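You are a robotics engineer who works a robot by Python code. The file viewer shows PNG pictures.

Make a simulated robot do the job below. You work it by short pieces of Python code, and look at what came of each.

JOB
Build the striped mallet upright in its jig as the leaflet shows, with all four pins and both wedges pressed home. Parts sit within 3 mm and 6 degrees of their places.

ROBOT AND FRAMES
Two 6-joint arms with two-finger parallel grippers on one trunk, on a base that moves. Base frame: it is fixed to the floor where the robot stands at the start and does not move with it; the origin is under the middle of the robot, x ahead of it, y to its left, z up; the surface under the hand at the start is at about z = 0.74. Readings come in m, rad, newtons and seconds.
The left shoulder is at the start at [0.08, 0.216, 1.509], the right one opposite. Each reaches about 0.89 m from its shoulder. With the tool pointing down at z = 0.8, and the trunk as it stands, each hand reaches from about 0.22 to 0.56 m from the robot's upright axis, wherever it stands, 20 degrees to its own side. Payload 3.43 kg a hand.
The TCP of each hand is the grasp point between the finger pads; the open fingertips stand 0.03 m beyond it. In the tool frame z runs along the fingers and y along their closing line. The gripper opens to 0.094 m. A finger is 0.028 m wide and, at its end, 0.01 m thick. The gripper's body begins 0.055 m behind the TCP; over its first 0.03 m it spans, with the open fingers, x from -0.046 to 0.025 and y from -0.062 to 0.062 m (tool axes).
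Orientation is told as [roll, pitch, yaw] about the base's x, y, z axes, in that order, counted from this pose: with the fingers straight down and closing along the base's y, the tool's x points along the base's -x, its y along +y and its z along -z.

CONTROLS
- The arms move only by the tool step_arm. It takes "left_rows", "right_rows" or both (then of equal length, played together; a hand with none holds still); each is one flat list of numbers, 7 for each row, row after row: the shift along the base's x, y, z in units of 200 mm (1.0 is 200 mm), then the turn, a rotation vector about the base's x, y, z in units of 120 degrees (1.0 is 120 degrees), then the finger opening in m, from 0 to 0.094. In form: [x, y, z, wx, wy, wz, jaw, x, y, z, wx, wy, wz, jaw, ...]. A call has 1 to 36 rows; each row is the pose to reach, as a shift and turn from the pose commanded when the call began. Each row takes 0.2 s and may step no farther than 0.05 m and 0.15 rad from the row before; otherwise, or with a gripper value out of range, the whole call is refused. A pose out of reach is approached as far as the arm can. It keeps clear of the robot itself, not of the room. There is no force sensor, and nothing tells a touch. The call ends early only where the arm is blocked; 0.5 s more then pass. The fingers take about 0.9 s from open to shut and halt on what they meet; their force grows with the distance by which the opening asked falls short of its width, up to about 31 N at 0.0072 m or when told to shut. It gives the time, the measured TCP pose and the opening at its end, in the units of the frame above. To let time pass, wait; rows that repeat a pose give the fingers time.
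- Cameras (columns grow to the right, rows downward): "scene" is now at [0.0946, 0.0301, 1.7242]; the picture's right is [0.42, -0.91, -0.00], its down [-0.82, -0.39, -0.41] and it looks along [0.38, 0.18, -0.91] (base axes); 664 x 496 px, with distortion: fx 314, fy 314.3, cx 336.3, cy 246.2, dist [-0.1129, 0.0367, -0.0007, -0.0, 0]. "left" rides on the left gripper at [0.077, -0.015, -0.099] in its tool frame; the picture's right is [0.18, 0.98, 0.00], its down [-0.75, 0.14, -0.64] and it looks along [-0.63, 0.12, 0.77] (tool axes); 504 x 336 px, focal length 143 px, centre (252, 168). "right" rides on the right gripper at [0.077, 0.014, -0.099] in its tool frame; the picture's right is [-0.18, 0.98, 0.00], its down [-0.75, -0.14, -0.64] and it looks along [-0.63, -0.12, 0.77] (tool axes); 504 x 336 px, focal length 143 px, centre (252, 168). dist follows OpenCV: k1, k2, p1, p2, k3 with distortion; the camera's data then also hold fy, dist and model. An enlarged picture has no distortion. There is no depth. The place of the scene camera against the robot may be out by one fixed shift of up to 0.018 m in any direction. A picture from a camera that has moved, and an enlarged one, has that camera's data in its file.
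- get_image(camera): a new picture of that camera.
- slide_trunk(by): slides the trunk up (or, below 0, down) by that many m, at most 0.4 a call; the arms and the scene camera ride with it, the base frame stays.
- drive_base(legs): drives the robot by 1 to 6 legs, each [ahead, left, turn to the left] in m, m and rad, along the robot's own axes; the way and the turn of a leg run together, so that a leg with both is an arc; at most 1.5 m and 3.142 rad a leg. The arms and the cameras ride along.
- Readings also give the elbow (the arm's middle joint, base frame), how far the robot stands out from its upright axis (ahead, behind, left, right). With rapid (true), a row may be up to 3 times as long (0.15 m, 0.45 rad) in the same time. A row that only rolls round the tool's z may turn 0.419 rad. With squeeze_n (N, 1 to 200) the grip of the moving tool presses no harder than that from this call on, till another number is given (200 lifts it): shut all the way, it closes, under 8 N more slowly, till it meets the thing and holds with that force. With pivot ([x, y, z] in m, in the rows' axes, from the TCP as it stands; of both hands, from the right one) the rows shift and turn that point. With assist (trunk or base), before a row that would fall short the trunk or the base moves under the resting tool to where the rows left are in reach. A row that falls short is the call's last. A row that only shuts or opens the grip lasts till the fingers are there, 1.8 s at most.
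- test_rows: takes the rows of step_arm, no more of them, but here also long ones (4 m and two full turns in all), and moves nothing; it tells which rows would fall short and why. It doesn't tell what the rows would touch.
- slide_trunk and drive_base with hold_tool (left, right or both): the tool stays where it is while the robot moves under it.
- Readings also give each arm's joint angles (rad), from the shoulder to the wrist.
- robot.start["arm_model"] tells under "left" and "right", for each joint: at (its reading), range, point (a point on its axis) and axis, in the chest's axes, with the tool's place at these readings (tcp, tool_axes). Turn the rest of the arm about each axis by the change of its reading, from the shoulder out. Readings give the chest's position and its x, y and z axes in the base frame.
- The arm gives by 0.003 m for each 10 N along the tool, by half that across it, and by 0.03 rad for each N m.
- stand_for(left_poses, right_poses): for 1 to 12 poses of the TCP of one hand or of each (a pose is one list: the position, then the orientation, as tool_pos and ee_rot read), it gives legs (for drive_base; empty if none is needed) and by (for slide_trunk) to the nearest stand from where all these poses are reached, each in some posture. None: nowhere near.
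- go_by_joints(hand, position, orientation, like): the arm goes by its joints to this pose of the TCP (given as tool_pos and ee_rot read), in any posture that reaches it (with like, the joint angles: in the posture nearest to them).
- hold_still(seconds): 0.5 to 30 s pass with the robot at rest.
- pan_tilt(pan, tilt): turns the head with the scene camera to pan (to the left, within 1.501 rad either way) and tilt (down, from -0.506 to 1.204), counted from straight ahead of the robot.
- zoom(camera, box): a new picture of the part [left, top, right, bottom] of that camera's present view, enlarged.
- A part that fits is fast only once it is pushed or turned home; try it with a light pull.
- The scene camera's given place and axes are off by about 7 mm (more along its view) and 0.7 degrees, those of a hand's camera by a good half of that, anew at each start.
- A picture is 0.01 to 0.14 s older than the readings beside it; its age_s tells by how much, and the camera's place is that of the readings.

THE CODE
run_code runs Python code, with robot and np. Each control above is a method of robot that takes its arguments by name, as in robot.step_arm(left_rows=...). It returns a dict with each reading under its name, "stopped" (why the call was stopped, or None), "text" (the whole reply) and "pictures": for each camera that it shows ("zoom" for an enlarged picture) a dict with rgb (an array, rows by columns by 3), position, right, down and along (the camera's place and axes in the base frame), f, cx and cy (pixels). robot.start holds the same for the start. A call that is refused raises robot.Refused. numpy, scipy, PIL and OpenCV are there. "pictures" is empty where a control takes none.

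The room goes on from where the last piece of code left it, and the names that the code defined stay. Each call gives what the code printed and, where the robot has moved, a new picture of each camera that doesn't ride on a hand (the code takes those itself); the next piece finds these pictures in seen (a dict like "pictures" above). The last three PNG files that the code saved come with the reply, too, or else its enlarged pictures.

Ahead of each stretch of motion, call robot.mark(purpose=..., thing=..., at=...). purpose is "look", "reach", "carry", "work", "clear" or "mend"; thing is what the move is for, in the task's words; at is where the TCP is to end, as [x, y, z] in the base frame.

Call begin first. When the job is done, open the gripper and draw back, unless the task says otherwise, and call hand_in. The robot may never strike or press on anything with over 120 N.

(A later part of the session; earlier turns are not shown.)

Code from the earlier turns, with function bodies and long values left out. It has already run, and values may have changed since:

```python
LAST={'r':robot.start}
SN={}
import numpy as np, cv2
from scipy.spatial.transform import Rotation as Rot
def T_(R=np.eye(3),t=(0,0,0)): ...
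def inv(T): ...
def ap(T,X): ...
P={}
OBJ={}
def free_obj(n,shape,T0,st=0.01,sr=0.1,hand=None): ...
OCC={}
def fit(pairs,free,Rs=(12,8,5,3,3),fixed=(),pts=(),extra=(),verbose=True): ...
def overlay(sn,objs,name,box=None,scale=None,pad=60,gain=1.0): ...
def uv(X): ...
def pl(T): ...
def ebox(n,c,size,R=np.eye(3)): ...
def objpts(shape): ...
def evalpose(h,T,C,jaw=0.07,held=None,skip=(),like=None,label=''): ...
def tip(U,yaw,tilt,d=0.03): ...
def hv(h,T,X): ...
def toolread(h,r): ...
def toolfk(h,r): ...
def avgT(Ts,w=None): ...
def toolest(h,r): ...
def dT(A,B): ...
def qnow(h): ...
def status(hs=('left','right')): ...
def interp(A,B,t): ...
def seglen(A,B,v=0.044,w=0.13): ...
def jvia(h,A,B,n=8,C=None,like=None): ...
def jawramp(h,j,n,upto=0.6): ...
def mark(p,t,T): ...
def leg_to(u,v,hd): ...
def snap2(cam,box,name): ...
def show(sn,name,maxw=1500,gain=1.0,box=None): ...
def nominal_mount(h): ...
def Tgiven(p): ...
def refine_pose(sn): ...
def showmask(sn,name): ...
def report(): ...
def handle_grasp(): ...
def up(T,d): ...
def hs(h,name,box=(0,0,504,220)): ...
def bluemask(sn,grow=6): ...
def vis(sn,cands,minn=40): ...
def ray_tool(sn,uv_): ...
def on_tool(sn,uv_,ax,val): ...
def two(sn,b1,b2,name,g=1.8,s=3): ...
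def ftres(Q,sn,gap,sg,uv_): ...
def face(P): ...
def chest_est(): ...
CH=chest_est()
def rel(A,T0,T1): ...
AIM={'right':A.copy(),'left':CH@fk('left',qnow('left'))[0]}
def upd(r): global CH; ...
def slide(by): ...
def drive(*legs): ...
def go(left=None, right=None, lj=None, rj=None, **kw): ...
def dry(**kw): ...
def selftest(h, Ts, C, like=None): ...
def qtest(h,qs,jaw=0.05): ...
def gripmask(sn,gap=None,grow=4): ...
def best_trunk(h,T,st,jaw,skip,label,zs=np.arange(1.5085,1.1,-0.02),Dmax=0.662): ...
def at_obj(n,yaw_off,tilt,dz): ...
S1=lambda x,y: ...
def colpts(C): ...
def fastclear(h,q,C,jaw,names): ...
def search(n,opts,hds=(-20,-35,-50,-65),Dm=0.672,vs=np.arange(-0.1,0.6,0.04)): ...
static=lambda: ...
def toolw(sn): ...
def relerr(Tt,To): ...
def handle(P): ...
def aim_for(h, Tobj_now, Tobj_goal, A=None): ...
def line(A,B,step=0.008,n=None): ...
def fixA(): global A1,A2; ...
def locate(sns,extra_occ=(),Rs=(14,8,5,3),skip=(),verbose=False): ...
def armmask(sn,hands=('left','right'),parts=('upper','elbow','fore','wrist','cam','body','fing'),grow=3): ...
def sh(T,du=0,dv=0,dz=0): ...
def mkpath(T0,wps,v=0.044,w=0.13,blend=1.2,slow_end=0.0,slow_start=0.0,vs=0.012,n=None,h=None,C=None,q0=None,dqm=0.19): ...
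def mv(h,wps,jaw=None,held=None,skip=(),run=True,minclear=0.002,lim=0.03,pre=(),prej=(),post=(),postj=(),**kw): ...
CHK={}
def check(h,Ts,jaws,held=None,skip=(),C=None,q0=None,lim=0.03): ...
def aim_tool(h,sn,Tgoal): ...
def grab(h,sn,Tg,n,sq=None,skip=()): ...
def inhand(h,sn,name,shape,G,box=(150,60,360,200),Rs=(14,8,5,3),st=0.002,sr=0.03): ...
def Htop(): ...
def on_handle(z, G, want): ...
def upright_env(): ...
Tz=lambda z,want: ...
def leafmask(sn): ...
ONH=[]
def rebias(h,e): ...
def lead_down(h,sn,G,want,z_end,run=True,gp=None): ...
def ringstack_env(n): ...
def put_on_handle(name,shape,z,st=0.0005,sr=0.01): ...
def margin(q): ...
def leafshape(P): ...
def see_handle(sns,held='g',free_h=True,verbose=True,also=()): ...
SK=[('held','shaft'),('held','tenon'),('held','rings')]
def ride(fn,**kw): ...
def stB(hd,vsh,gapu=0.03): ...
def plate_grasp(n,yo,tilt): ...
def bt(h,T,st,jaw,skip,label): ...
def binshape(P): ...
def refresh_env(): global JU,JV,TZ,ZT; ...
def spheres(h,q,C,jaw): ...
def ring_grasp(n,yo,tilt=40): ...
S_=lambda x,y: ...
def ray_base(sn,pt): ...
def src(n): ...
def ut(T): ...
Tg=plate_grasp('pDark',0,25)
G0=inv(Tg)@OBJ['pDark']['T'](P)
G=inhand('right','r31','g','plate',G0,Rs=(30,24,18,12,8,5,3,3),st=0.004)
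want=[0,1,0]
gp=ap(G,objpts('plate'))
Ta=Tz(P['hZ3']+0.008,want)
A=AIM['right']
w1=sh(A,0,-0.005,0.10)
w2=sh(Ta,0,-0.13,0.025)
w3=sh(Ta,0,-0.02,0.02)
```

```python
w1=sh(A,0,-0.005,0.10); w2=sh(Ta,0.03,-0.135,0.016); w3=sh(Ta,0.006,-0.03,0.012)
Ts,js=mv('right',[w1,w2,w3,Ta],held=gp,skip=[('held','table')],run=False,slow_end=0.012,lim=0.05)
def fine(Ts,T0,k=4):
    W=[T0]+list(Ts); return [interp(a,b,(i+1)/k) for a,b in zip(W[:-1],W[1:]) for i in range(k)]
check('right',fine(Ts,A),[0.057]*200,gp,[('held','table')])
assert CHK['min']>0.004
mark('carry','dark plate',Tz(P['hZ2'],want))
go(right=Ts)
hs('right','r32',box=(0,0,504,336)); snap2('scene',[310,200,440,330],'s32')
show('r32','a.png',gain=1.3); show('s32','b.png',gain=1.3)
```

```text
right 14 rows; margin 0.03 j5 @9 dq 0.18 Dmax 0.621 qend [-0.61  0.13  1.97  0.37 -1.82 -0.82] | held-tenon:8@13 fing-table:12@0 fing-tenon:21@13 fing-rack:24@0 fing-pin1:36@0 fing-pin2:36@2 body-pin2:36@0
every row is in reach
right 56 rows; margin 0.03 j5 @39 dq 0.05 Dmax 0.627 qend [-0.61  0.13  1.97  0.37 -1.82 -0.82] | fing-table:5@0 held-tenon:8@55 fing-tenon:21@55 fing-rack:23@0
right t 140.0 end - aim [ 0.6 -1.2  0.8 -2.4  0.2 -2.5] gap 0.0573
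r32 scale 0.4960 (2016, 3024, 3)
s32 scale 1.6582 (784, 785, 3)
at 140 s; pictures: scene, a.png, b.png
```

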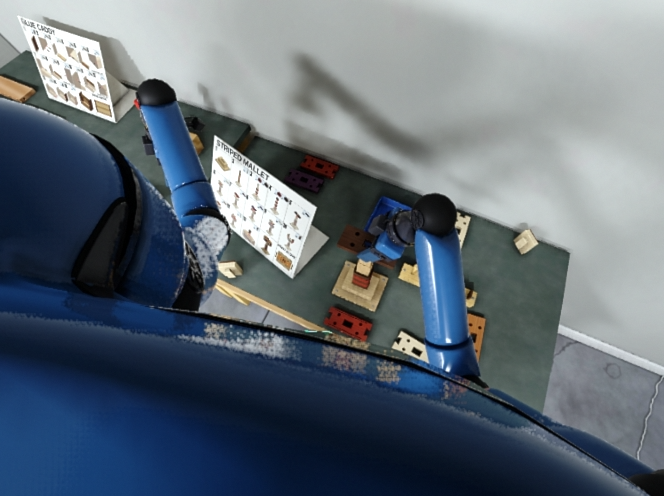

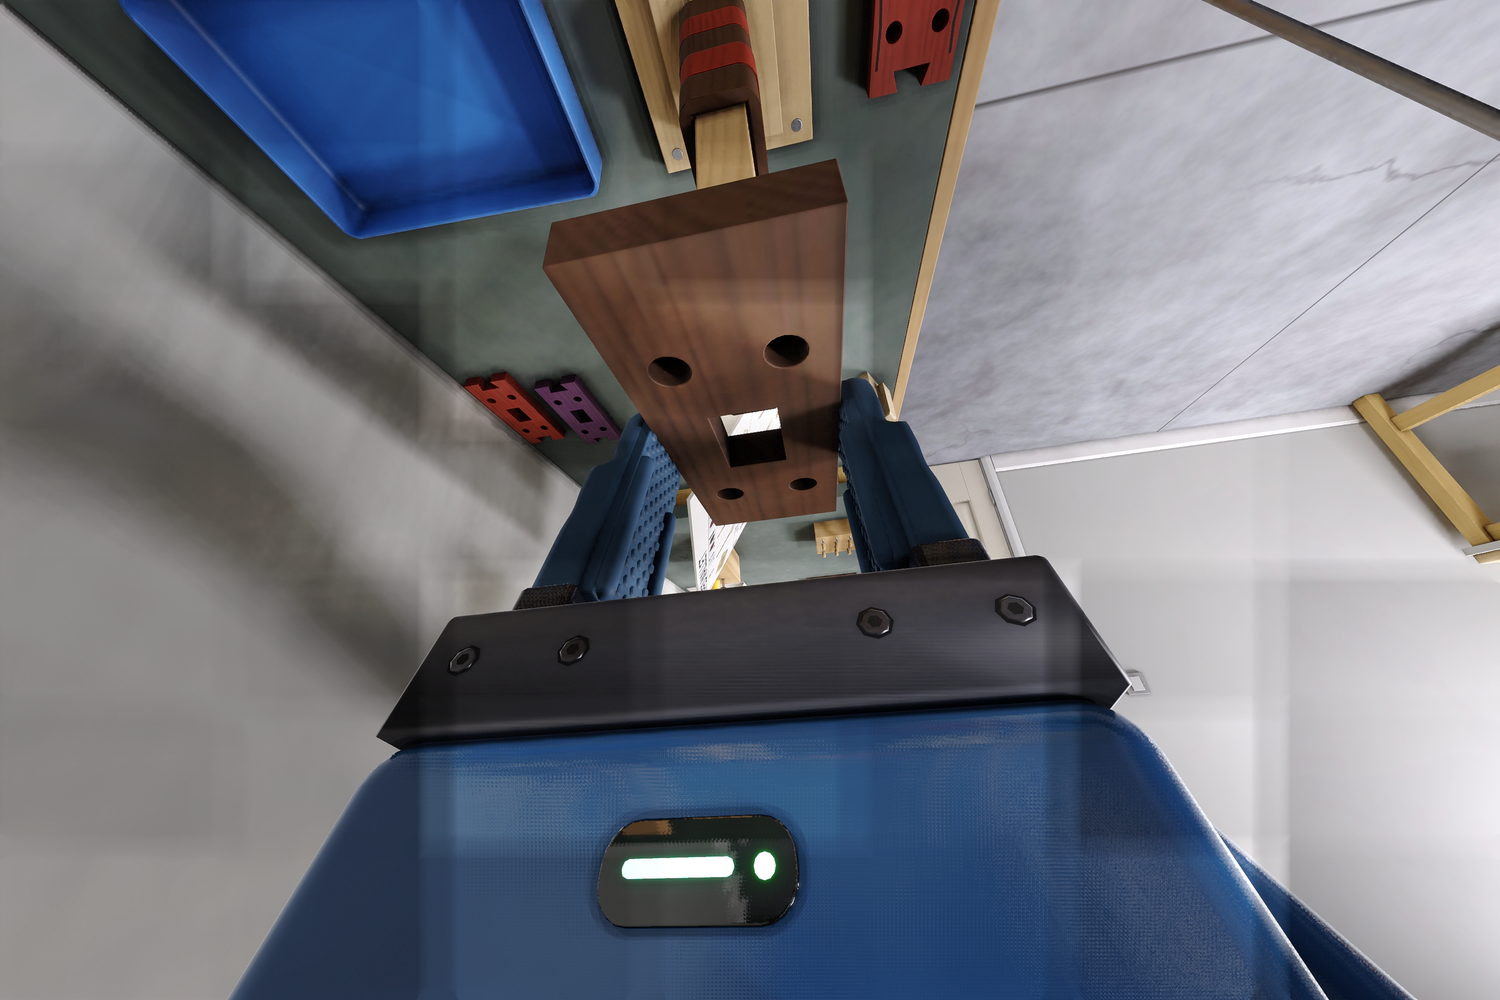

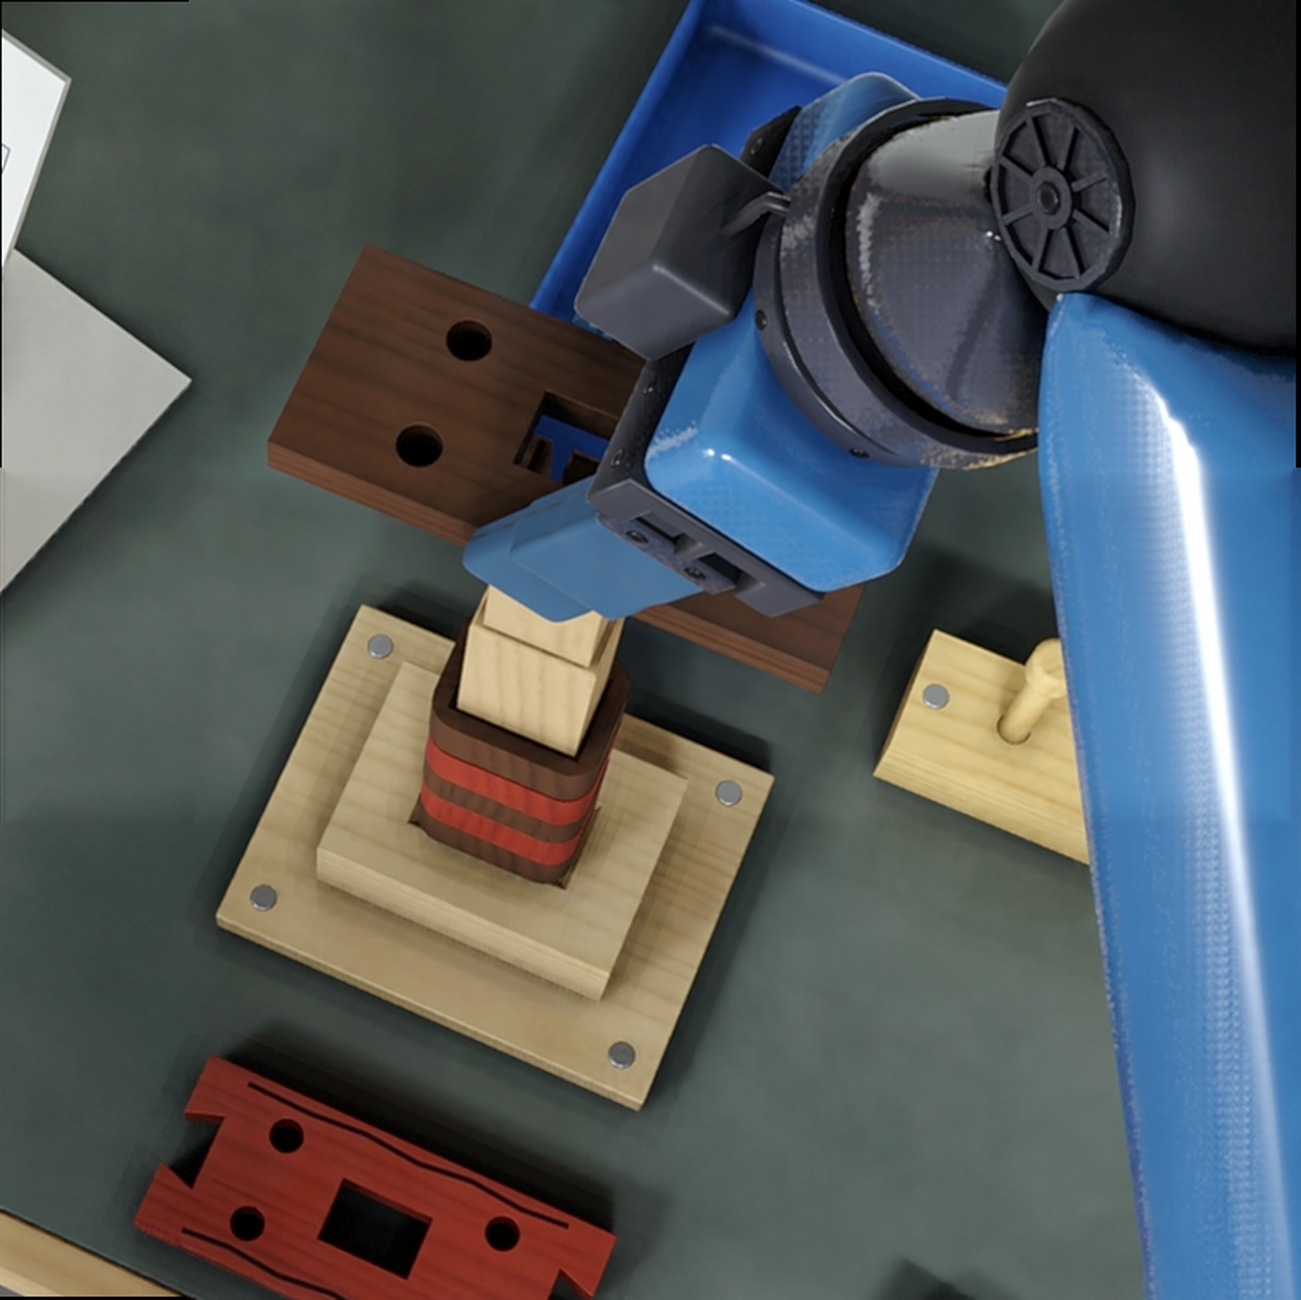

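```python
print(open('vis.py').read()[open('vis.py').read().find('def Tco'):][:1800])
G=inhand('right','r32','g','plate',G,Rs=(14,8,5,3))
pa,pb=see_handle(['r32','s32'],free_h=False)
def gerr(sn,z,want):
    Tw=toolw(sn)@G; To=on_handle(z,G,want); E=To[:3,:3].T
    d=uv((Tw[:3,3]-To[:3,3]))*1000; r=np.degrees(uv(Rot.from_matrix(Tw[:3,:3]@To[:3,:3].T).as_rotvec()))
    return d.round(2),r.round(2)
print('hand cam: plate vs axis',gerr('r32',P['hZ3'],want))
free_obj('gw','plate',toolw('r32')@G,0.001,0.005); OCC['s32']=['H']+ONH; fit([('s32','gw')],lambda k:k.startswith('gw.'),Rs=(8,5,3))
print('scene',uv(OBJ['gw']['T'](P)[:3,3]-on_handle(P['hZ3'],G,want)[:3,3])*1000)
OCC['s32']=['gw']
overlay('r32',['g','H','jig','pCr','pRed','pPur','bin']+ONH,'a.png',gain=1.3); overlay('s32',['gw','H','jig']+ONH,'b.png',gain=1.3)
```

```text
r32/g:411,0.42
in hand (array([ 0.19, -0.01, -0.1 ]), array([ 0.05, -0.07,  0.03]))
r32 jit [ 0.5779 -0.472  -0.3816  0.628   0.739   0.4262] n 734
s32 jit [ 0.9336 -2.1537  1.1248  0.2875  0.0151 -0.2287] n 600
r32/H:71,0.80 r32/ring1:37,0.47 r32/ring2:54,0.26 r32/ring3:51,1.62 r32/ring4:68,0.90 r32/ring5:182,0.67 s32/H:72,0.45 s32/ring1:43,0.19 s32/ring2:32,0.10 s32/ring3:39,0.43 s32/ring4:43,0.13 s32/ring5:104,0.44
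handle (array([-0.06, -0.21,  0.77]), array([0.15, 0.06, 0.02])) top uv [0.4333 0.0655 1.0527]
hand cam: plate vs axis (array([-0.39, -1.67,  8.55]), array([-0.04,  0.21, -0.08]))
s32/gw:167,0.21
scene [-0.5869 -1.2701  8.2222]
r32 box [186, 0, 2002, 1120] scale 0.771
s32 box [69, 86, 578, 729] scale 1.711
at 140 s; pictures: a.png, b.png
```

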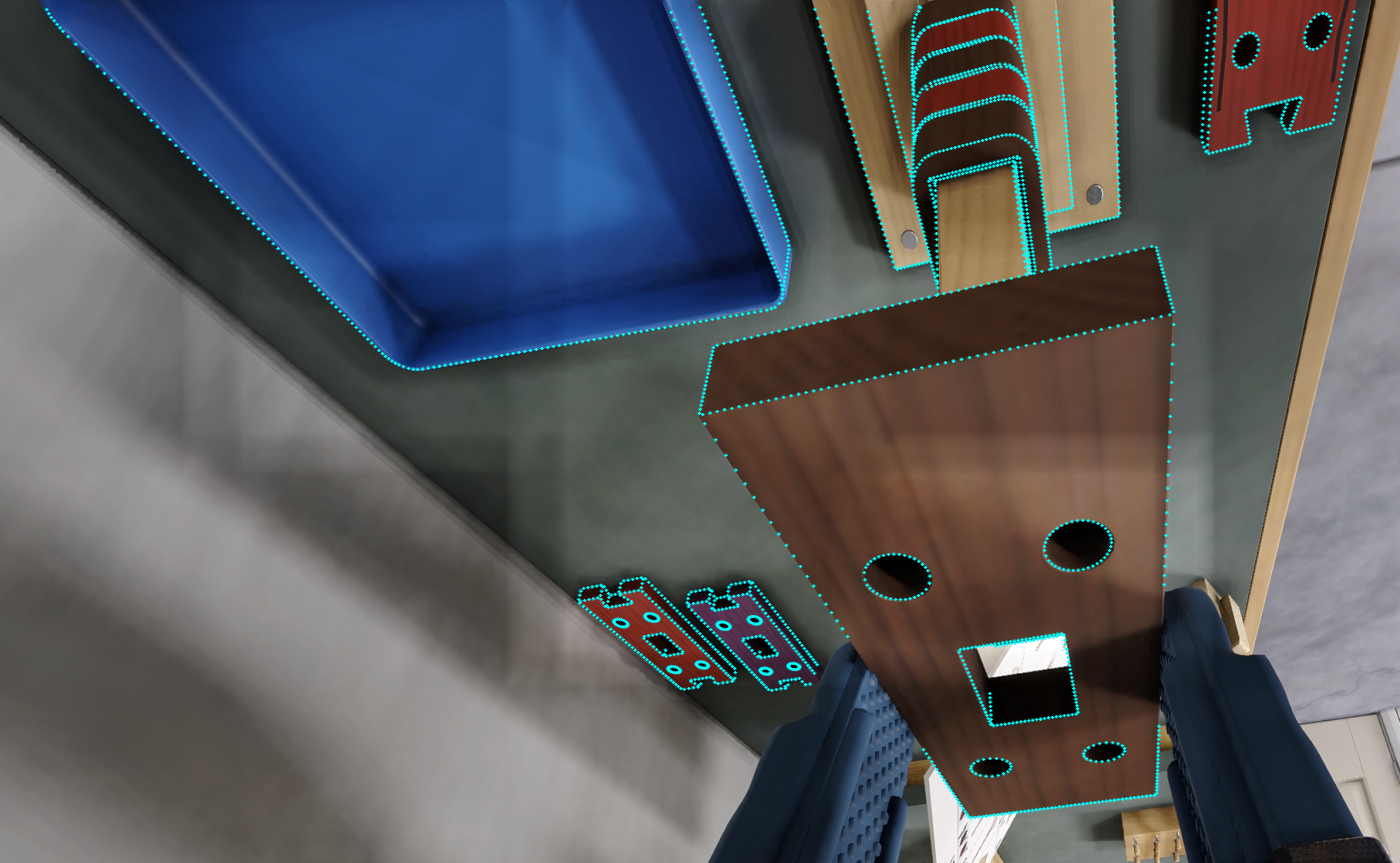

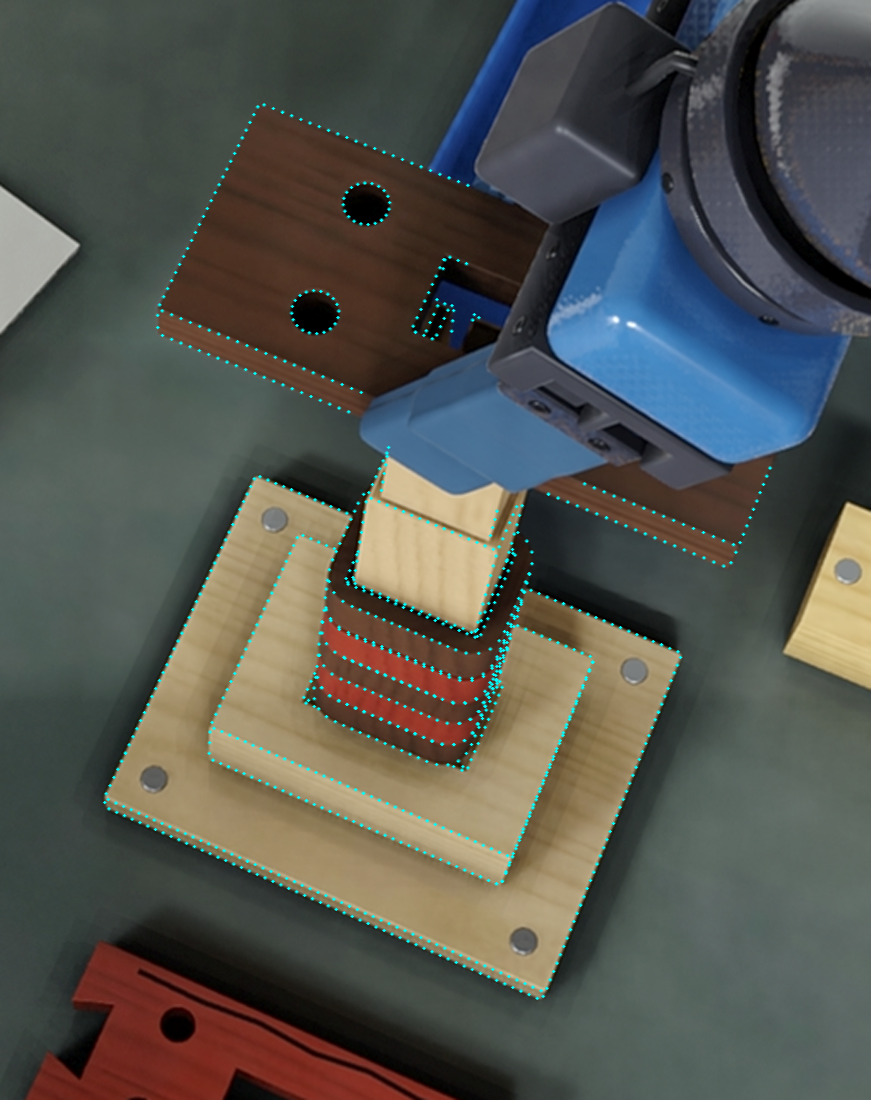

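```python
def Aof(h,sn,z,want,k=1.0):
    T=on_handle(z,G,want)@inv(G); A1_=aim_tool(h,sn,T)
    return interp(T,A1_,k)
z3=P['hZ3']; z2=P['hZ2']
Af=lambda z:Aof('right','r32',z,want,0.7)
print(dT(Af(z3+0.008),AIM['right']))
Ts=line(AIM['right'],Af(z3+0.003),n=2); Ts+=line(Ts[-1],Af(z3-0.015),0.005)
assert check('right',Ts,[0.057]*99,gp,SK) and dry(right=Ts)
go(right=Ts)
hs('right','r33',box=(0,0,504,220)); G1=inhand('right','r33','g','plate',G,Rs=(14,8,5,3))
see_handle(['r33'],free_h=False,verbose=False); print(gerr('r33',z3,want)); print('tool-aim',uv(dT(toolw('r33'),AIM['right'])[:3]))
overlay('r33',['g','H','jig']+ONH,'a.png',gain=1.3)
```

```text
[-0.2  1.1 -0.4  1.1 -2.6  0.8]
right 6 rows; margin 0.19 j5 @0 dq 0.02 Dmax 0.451 qend [-0.61  0.1   1.93  0.36 -1.75 -0.84] | fing-tenon:18@5
every row is in reach
right t 141.7 end - aim [ 1.2  0.7  0.5 -4.1  3.2 -3.6] gap 0.0573
r33/g:411,0.42
in hand (array([ 0.02, -0.  , -0.02]), array([ 0.04, -0.01,  0.02]))
r33 jit [ 0.5388 -0.4738 -0.7511  0.4226  1.0468 -0.056 ] n 749
handle (array([-0.06, -0.21,  0.77]), array([0.15, 0.06, 0.02])) top uv [0.4333 0.0655 1.0527]
(array([  0.22,   0.08, -15.51]), array([-0.03,  0.11, -0.11]))
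tool-aim [ 0.0277 -1.1701  0.    ]
r33 box [1032, 0, 1767, 1120] scale 0.982
at 142 s; pictures: scene, a.png
```

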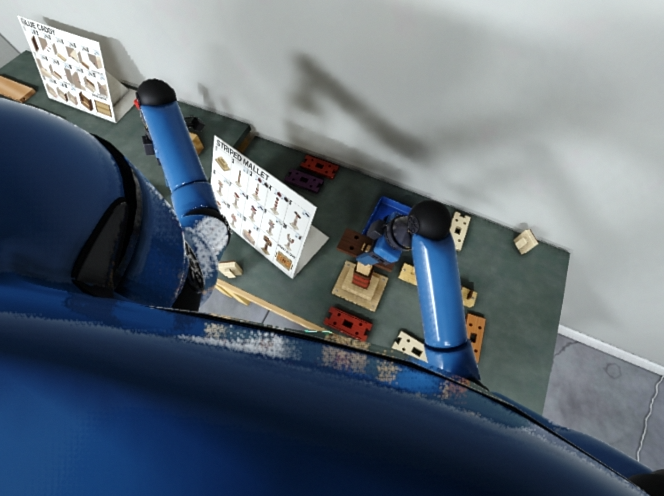

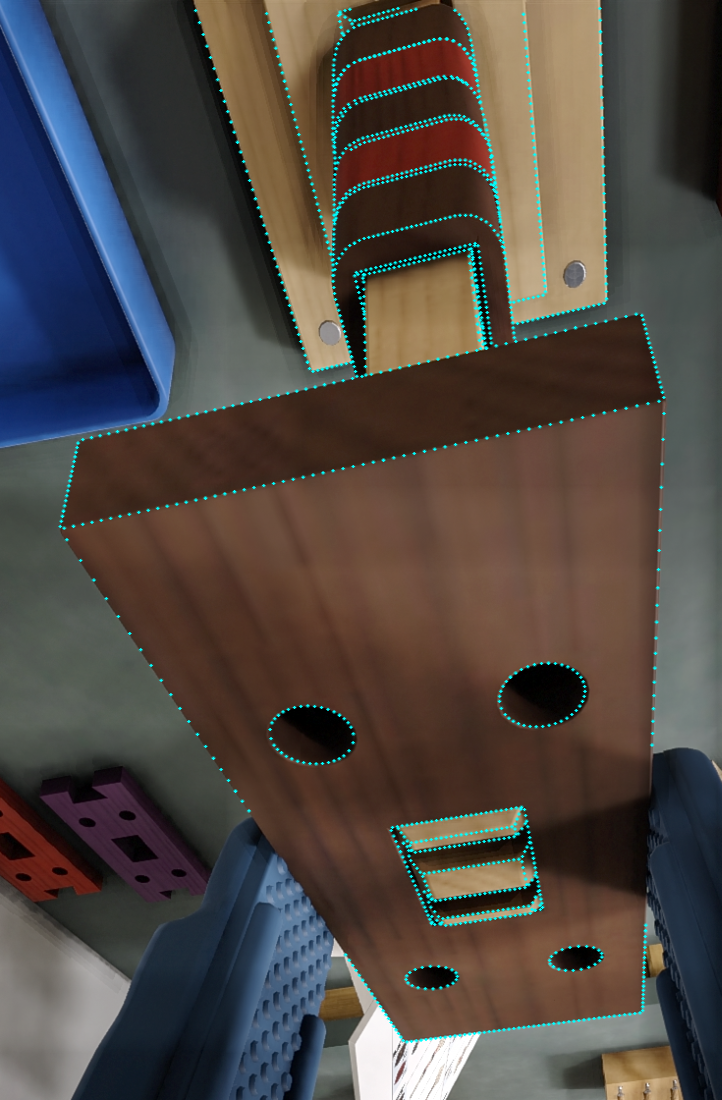

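```python
Ae=Aof('right','r33',z2+0.0002,want,0.8)
mv('right',[Ae],held=gp,skip=SK,v=0.024,slow_end=0.010,vs=0.006)
hs('right','r34',box=(0,0,504,220)); snap2('scene',[310,200,440,330],'s34'); G1=inhand('right','r34','g','plate',G,Rs=(14,8,5,3))
see_handle(['r34','s34'],free_h=True,verbose=False); print(gerr('r34',z2,want)); print('tool-aim',uv(dT(toolw('r34'),AIM['right'])[:3]))
overlay('r34',['g','H','jig']+ONH,'a.png',gain=1.3)
```

```text
right 6 rows; margin 0.27 j5 @0 dq 0.06 Dmax 0.492 qend [-0.61  0.06  1.76  0.35 -1.55 -0.92] | body-tenon:6@5 fing-shaft:17@5 fing-tenon:18@5 wrist-tenon:28@5
every row is in reach
right t 143.2 end - aim [ 1.6  0.2  0.3 -3.   3.9 -2.7] gap 0.0573
r34/g:352,0.44
in hand (array([ 0.05, -0.06, -0.03]), array([-0.01, -0.04, -0.01]))
r34 jit [ 0.5073 -0.1804 -0.8199 -0.3086 -0.3307  0.0814] n 759
s34 jit [ 0.87   -2.1063  1.2708  0.3241 -0.0249 -0.2184] n 498
handle (array([ 0.01, -0.34,  0.91]), array([ 0.17,  0.  , -0.3 ])) top uv [0.4336 0.0653 1.0528]
(array([0.76, 0.09, 0.77]), array([-0.07,  0.08,  0.28]))
tool-aim [ 1.135  -1.0157  0.7   ]
r34 box [1032, 0, 1767, 1228] scale 0.896
at 143 s; pictures: scene, a.png
```

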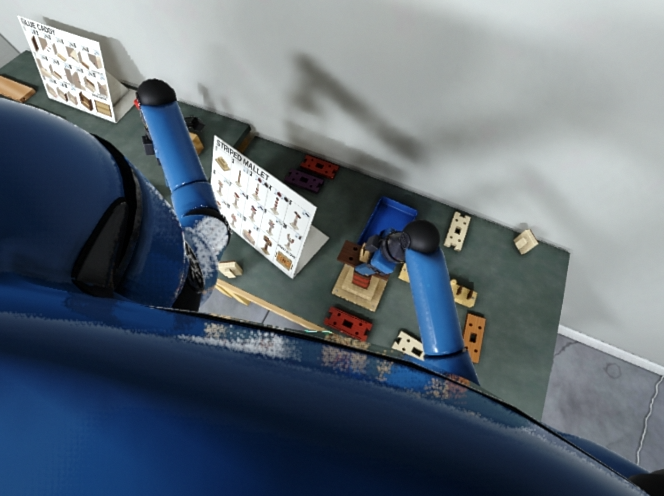

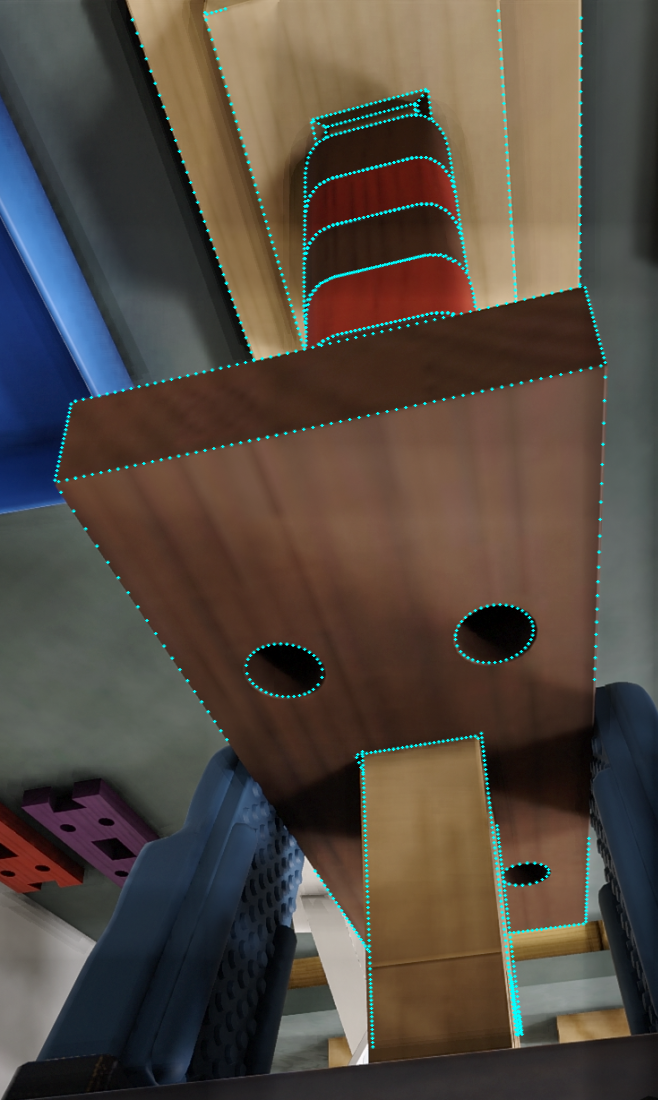

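```python
def head_env(n,faces=False):
    T=OBJ['H']['T'](P); ebox('head',ap(T,[0,0,P['hZ2']+0.007*n]),[0.14,0.058,0.014*n],T[:3,:3])
head_env(1); put_on_handle('pl1','plate',z2)
A=sh(AIM['right'],-0.0005,0,-0.0006)
Tg=plate_grasp('pW1',0,25); Tp=up(Tg,0.05)
b1=sh(A,0,-0.03,0.035); b2=sh(A,-0.01,-0.14,0.035); b3=sh(Tp,0.01,0,0.07)
Ts,js=mv('right',[b1,b2,b3,Tp],pre=[A],prej=[0.074],run=False,lim=0.04)
check('right',fine(Ts,A),[0.074]*200); assert CHK['min']>0.004
evalpose('right',Tg,CH,0.074,label='grasp',skip=['pW1'])
mark('clear','dark plate',b1); go(right=Ts[:4],rj=js[:4]) if False else None
```

```text
right 13 rows; margin 0.23 j2 @10 dq 0.12 Dmax 0.525 qend [ 0.12 -0.42  1.61  0.47 -1.22 -1.71] | body-tenon:5@0 fing-head:7@0 fing-shaft:24@0 fing-tenon:25@2 wrist-tenon:27@0 fing-pW1:40@12
every row is in reach
right 52 rows; margin 0.23 j2 @43 dq 0.03 Dmax 0.525 qend [ 0.12 -0.42  1.61  0.47 -1.22 -1.71] | body-tenon:5@0 fing-head:7@0 fing-shaft:24@0 fing-tenon:25@11 wrist-tenon:27@0
grasp q [ 0.12 -0.34  1.38  0.5  -1.08 -1.79] D 0.572 margin 0.33(j2) fing-table:3
at 143 s; pictures: scene
```

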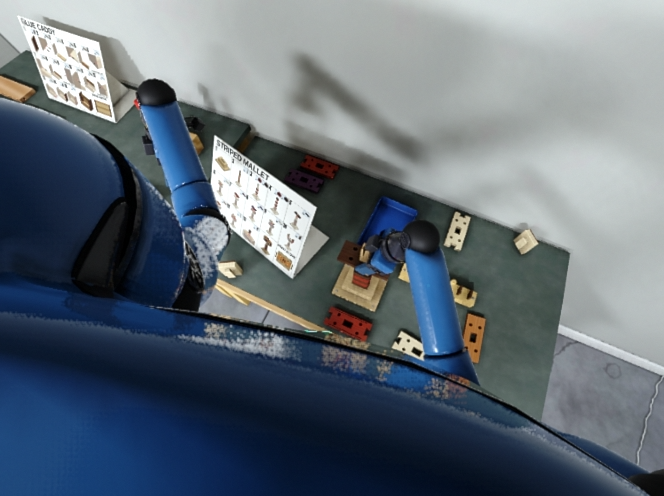

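```python
b1=sh(A,0,-0.04,0.04)
mark('clear','dark plate',b1); mv('right',[b1],pre=[A],prej=[0.074])
mark('reach','white plate',Tg); mv('right',[sh(A,-0.01,-0.14,0.035),b3,Tp])
hs('right','r35'); locate(['r35']); print('tool',dT(toolw('r35'),AIM['right']))
snap2('scene',[310,200,440,330],'s35'); see_handle(['s35'],held=None); print(relerr(OBJ['H']['T'](P)@T_(np.eye(3),[0,0,z2]),OBJ['pl1']['T'](P)))
overlay('r35',[o for o in static()],'a.png',gain=1.3); overlay('s35',['H','jig']+ONH,'b.png',gain=1.3)
```

```text
right 5 rows; margin 0.30 j5 @4 dq 0.06 Dmax 0.492 qend [-0.52  0.02  1.93  0.38 -1.7  -0.95] | body-tenon:5@0 fing-head:7@0 fing-shaft:24@0 fing-tenon:26@0 wrist-tenon:27@0
every row is in reach
right t 145.1 end - aim [ 0.6 -0.7  1.3 -3.2  4.8 -2.1] gap 0.074
right 11 rows; margin 0.23 j2 @8 dq 0.12 Dmax 0.525 qend [ 0.12 -0.42  1.61  0.47 -1.22 -1.71] | fing-head:28@0
every row is in reach
right t 147.7 end - aim [-0.6 -1.1 -1.1 -4.6  2.7 -1.9] gap 0.074
r35 jit [-0.4544  0.3742 -0.7866 -0.6354  0.4968  0.0796] n 1933
tool [ 0.1 -1.5 -1.  -4.6  2.5 -1.7]
s35 jit [ 1.0051 -2.1093  1.1841  0.3322  0.0399 -0.0488] n 736
s35/H:122,0.34 s35/ring1:44,0.19 s35/ring2:33,0.19 s35/ring3:39,0.41 s35/ring4:36,0.07 s35/ring5:73,0.39 s35/pl1:260,0.27
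handle (array([-0.03, -0.22,  0.78]), array([0.11, 0.06, 0.02])) top uv [0.4331 0.0656 1.0527]
(array([-0.23,  0.05,  0.01]), array([ 0.21, -0.08, -0.07]))
r35 box [0, 0, 1828, 1320] scale 0.766
s35 box [69, 183, 567, 729] scale 2.015
at 148 s; pictures: scene, a.png, b.png
```

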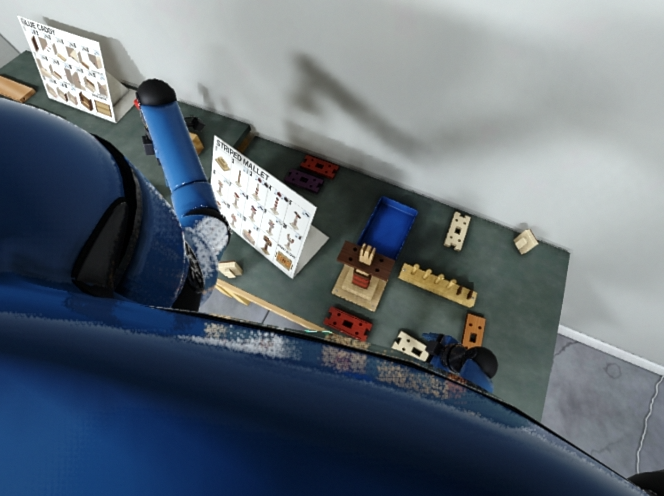

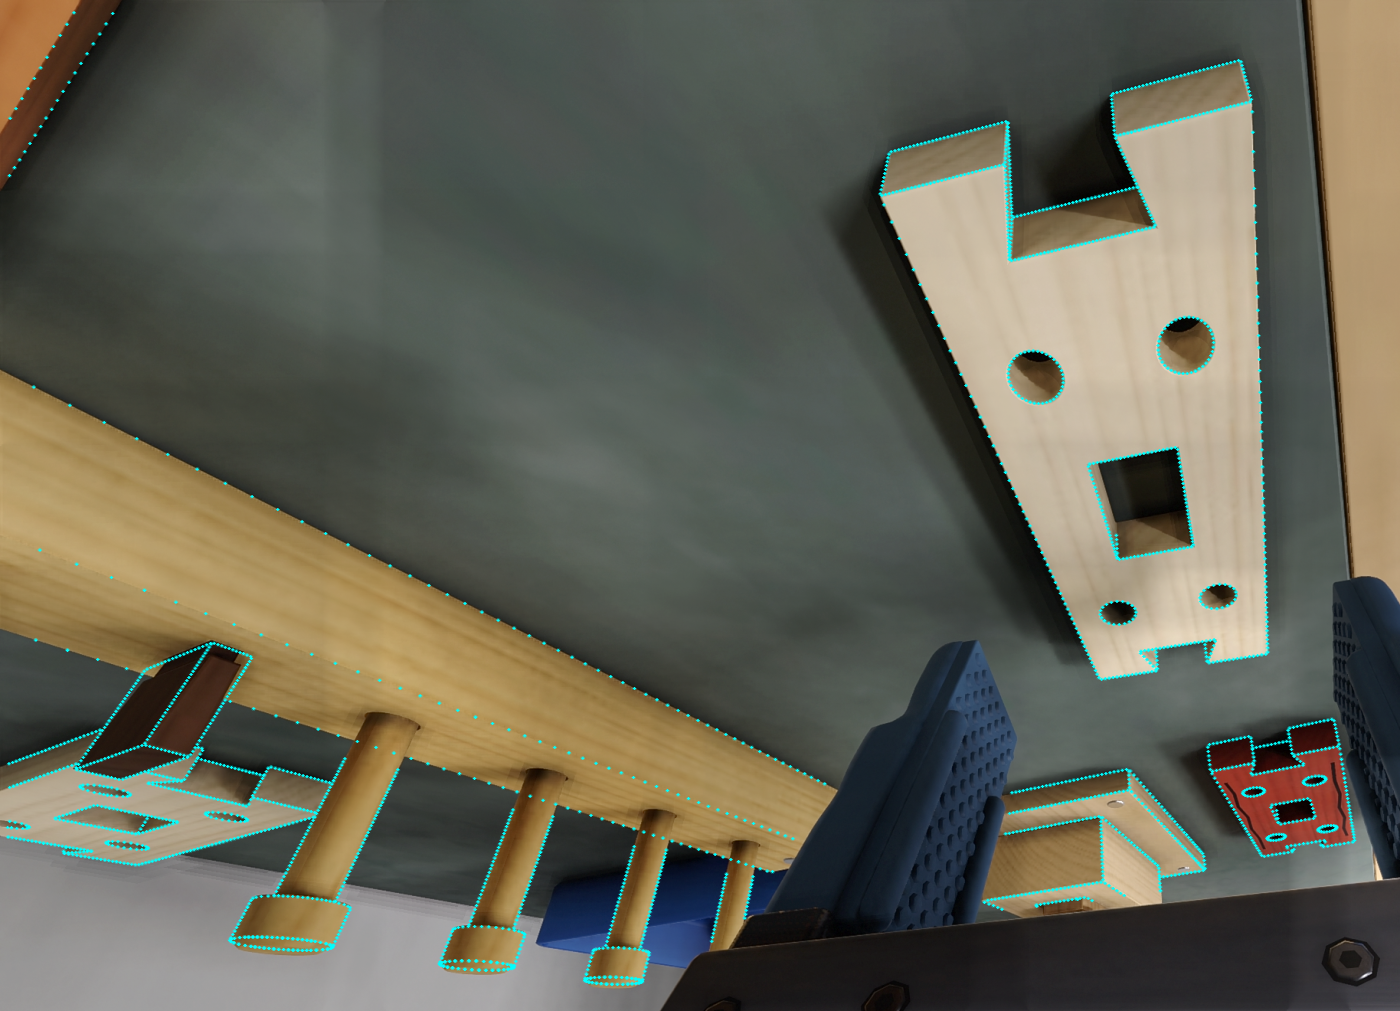

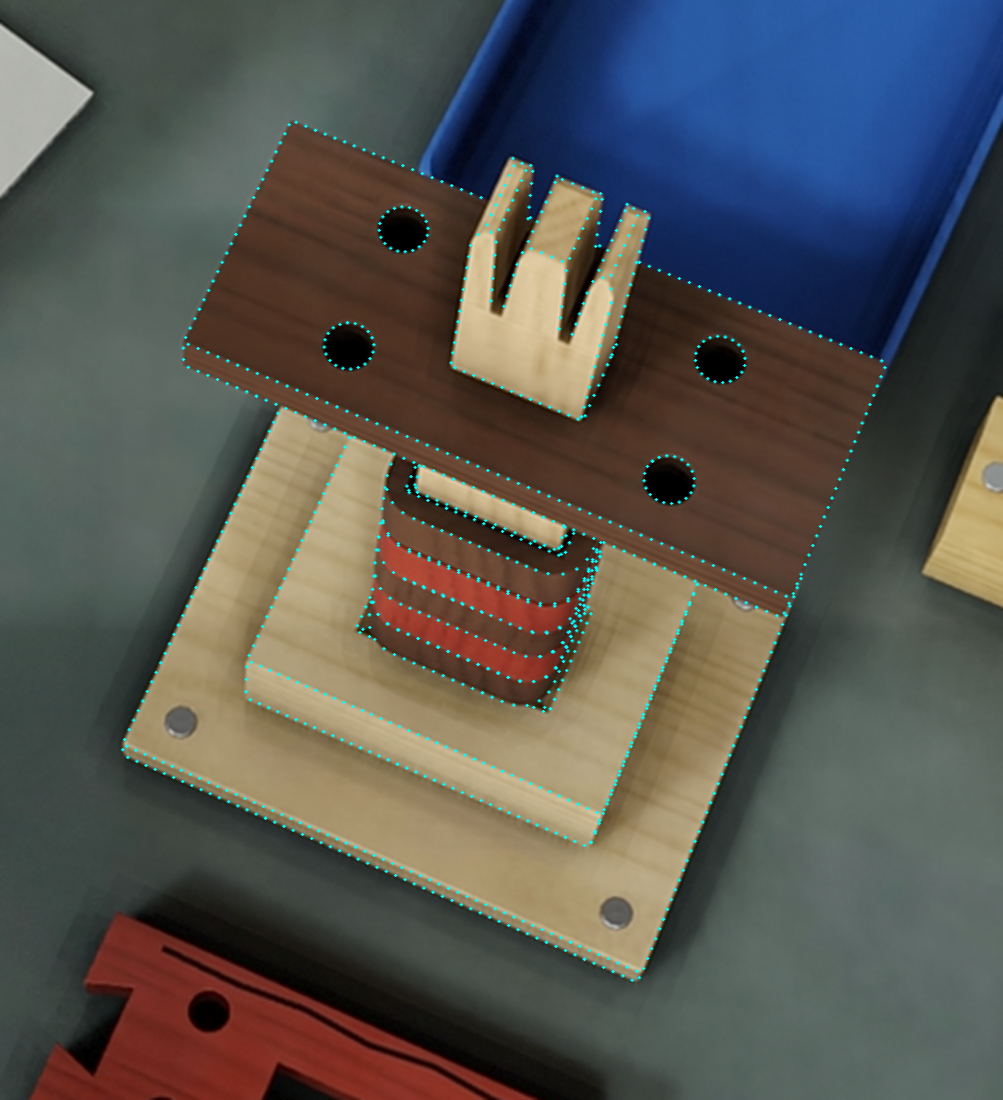

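```python
RSB=(30,24,18,12,8,5,3,3)
G=grab('right','r35',Tg,'pW1',sq=25)
G=inhand('right','r36','g','dplate',G,box=(120,20,400,210),Rs=RSB,st=0.004)
overlay('r36',['g'],'a.png',gain=1.2)
gp=ap(G,objpts('dplate')); Ta=sh(Tz(z3+0.008,want),0.0002,0.0012,-0.0004); A=AIM['right']
w1=sh(A,0.01,0.0,0.06); w2=sh(Ta,0.025,-0.145,0.0); w3=sh(Ta,0.012,-0.085,0.016); w4=sh(Ta,0.002,-0.02,0.010)
Ts,js=mv('right',[w1,w2,w3,w4,Ta],held=gp,skip=[('held','table')],run=False,slow_end=0.012,lim=0.05)
check('right',fine(Ts,A),[0.057]*200,gp,[('held','table')],lim=0.05)
```

```text
right 5 rows; margin 0.27 j2 @0 dq 0.09 Dmax 0.572 qend [ 0.12 -0.34  1.38  0.5  -1.08 -1.79] | fing-table:4@3
every row is in reach
right t 149.8 end - aim [ 0.8  0.3  0.4 -4.4 -2.1 -3.3] gap 0.057
r36/g:589,0.53
in hand (array([ 0.09, -0.02, -1.68]), array([ 0.08, -0.31,  0.13]))
r36 box [305, 98, 1046, 988] scale 1.236
right 14 rows; margin 0.04 j5 @9 dq 0.14 Dmax 0.561 qend [-0.62  0.13  1.97  0.36 -1.83 -0.81] | held-tenon:8@13 fing-table:16@0 fing-tenon:22@13 held-head:32@7
every row is in reach
right 56 rows; margin 0.04 j5 @39 dq 0.04 Dmax 0.569 qend [-0.62  0.13  1.97  0.36 -1.83 -0.81] | fing-table:7@0 held-tenon:8@55 fing-tenon:22@55 held-head:30@30
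at 150 s; pictures: scene, a.png
```

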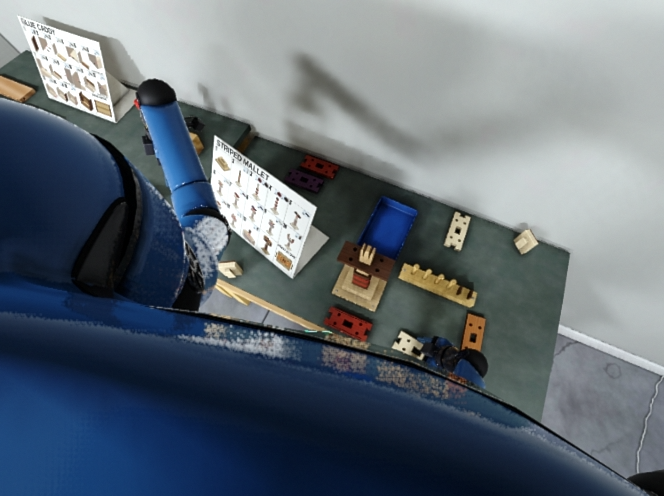

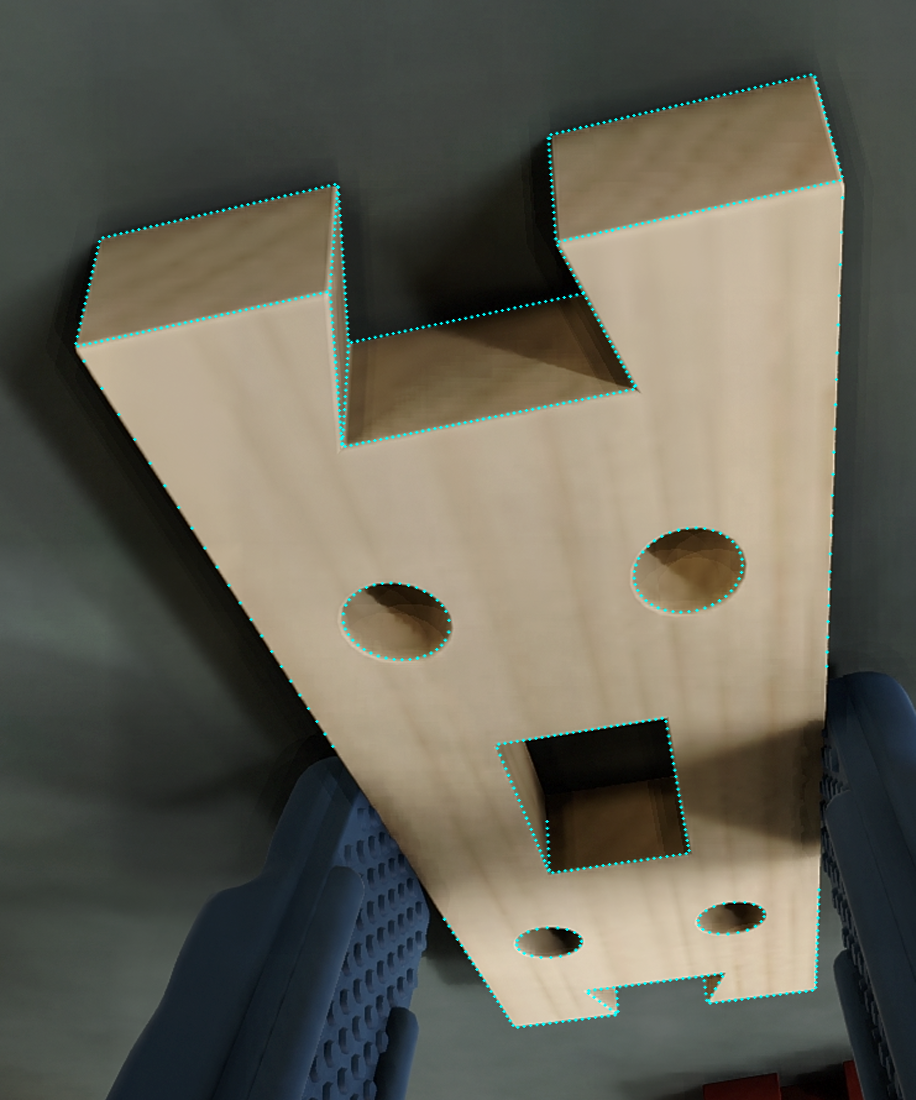

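```python
mark('carry','white plate',Tz(z2+0.014,want))
go(right=Ts)
def look_plate(h,n,shape,box=[310,200,440,330],free_h=False,zref=None):
    global G
    a,b=h[0]+str(n),'s'+str(n)
    hs(h,a,box=(0,0,504,220)); snap2('scene',box,b)
    G=inhand(h,a,'g',shape,G,Rs=(14,8,5,3))
    free_obj('gw',shape,toolw(a)@G,0.001,0.005)
    for sn in (a,b):
        if SN[sn]['cam']=='scene': SN[sn].pop('mask',None); armmask(sn)
    pa=locate([a],['H','leaf','g']+ONH)+locate([b],['H','leaf','gw']+ONH)
    pb=[(sn,o) for sn in (a,b) for o in['H']+ONH]
    fit(pb,lambda k:k.split('.')[0] in (a,b) or (free_h and k.split('.')[0] in ['H']+ONH),Rs=(10,6,4,3),fixed=pa,verbose=True)
    zref=P['hZ3'] if zref is None else zref
    print('hand cam',gerr(a,zref,want))
    free_obj('gw',shape,toolw(a)@G,0.001,0.005); OCC[b]=['H']+ONH; fit([(b,'gw')],lambda k:k.startswith('gw.'),Rs=(8,5,3)); OCC[b]=['gw','H']+ONH
    print('scene',(uv(OBJ['gw']['T'](P)[:3,3]-on_handle(zref,G,want)[:3,3])*1000).round(2),'tool-aim',uv(dT(toolw(a),AIM[h])[:3]))
    overlay(a,['g','H','jig']+ONH,'a.png',gain=1.3); overlay(b,['gw','H','jig']+ONH,'b.png',gain=1.3)
look_plate('right',37,'dplate')
```

```text
right t 153.1 end - aim [ 0.4  0.1  1.1 -8.3 -1.6 -7.7] gap 0.057
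r37/g:590,0.53
in hand (array([ 0.06,  0.01, -0.  ]), array([-0.01, -0.06,  0.01]))
r37 jit [ 0.395  -0.0944 -0.3243  0.1543  0.3566  0.6448] n 600
s37 jit [ 0.9079 -2.1144  1.1721  0.3111  0.0158 -0.1752] n 514
r37/H:19,0.22 r37/pl1:129,0.35 s37/H:31,0.54 s37/ring1:44,0.15 s37/ring2:32,0.09 s37/ring3:39,0.42 s37/ring4:36,0.08 s37/ring5:73,0.48 s37/pl1:169,0.31
hand cam (array([0.71, 0.64, 8.64]), array([-0.35,  0.15, -0.39]))
s37/gw:183,0.18
scene [0.49 0.82 8.48] tool-aim [ 0.5995 -0.4131  1.1   ]
r37 box [1026, 0, 1766, 1108] scale 0.993
s37 box [69, 82, 572, 729] scale 1.700
at 153 s; pictures: scene, a.png, b.png
```

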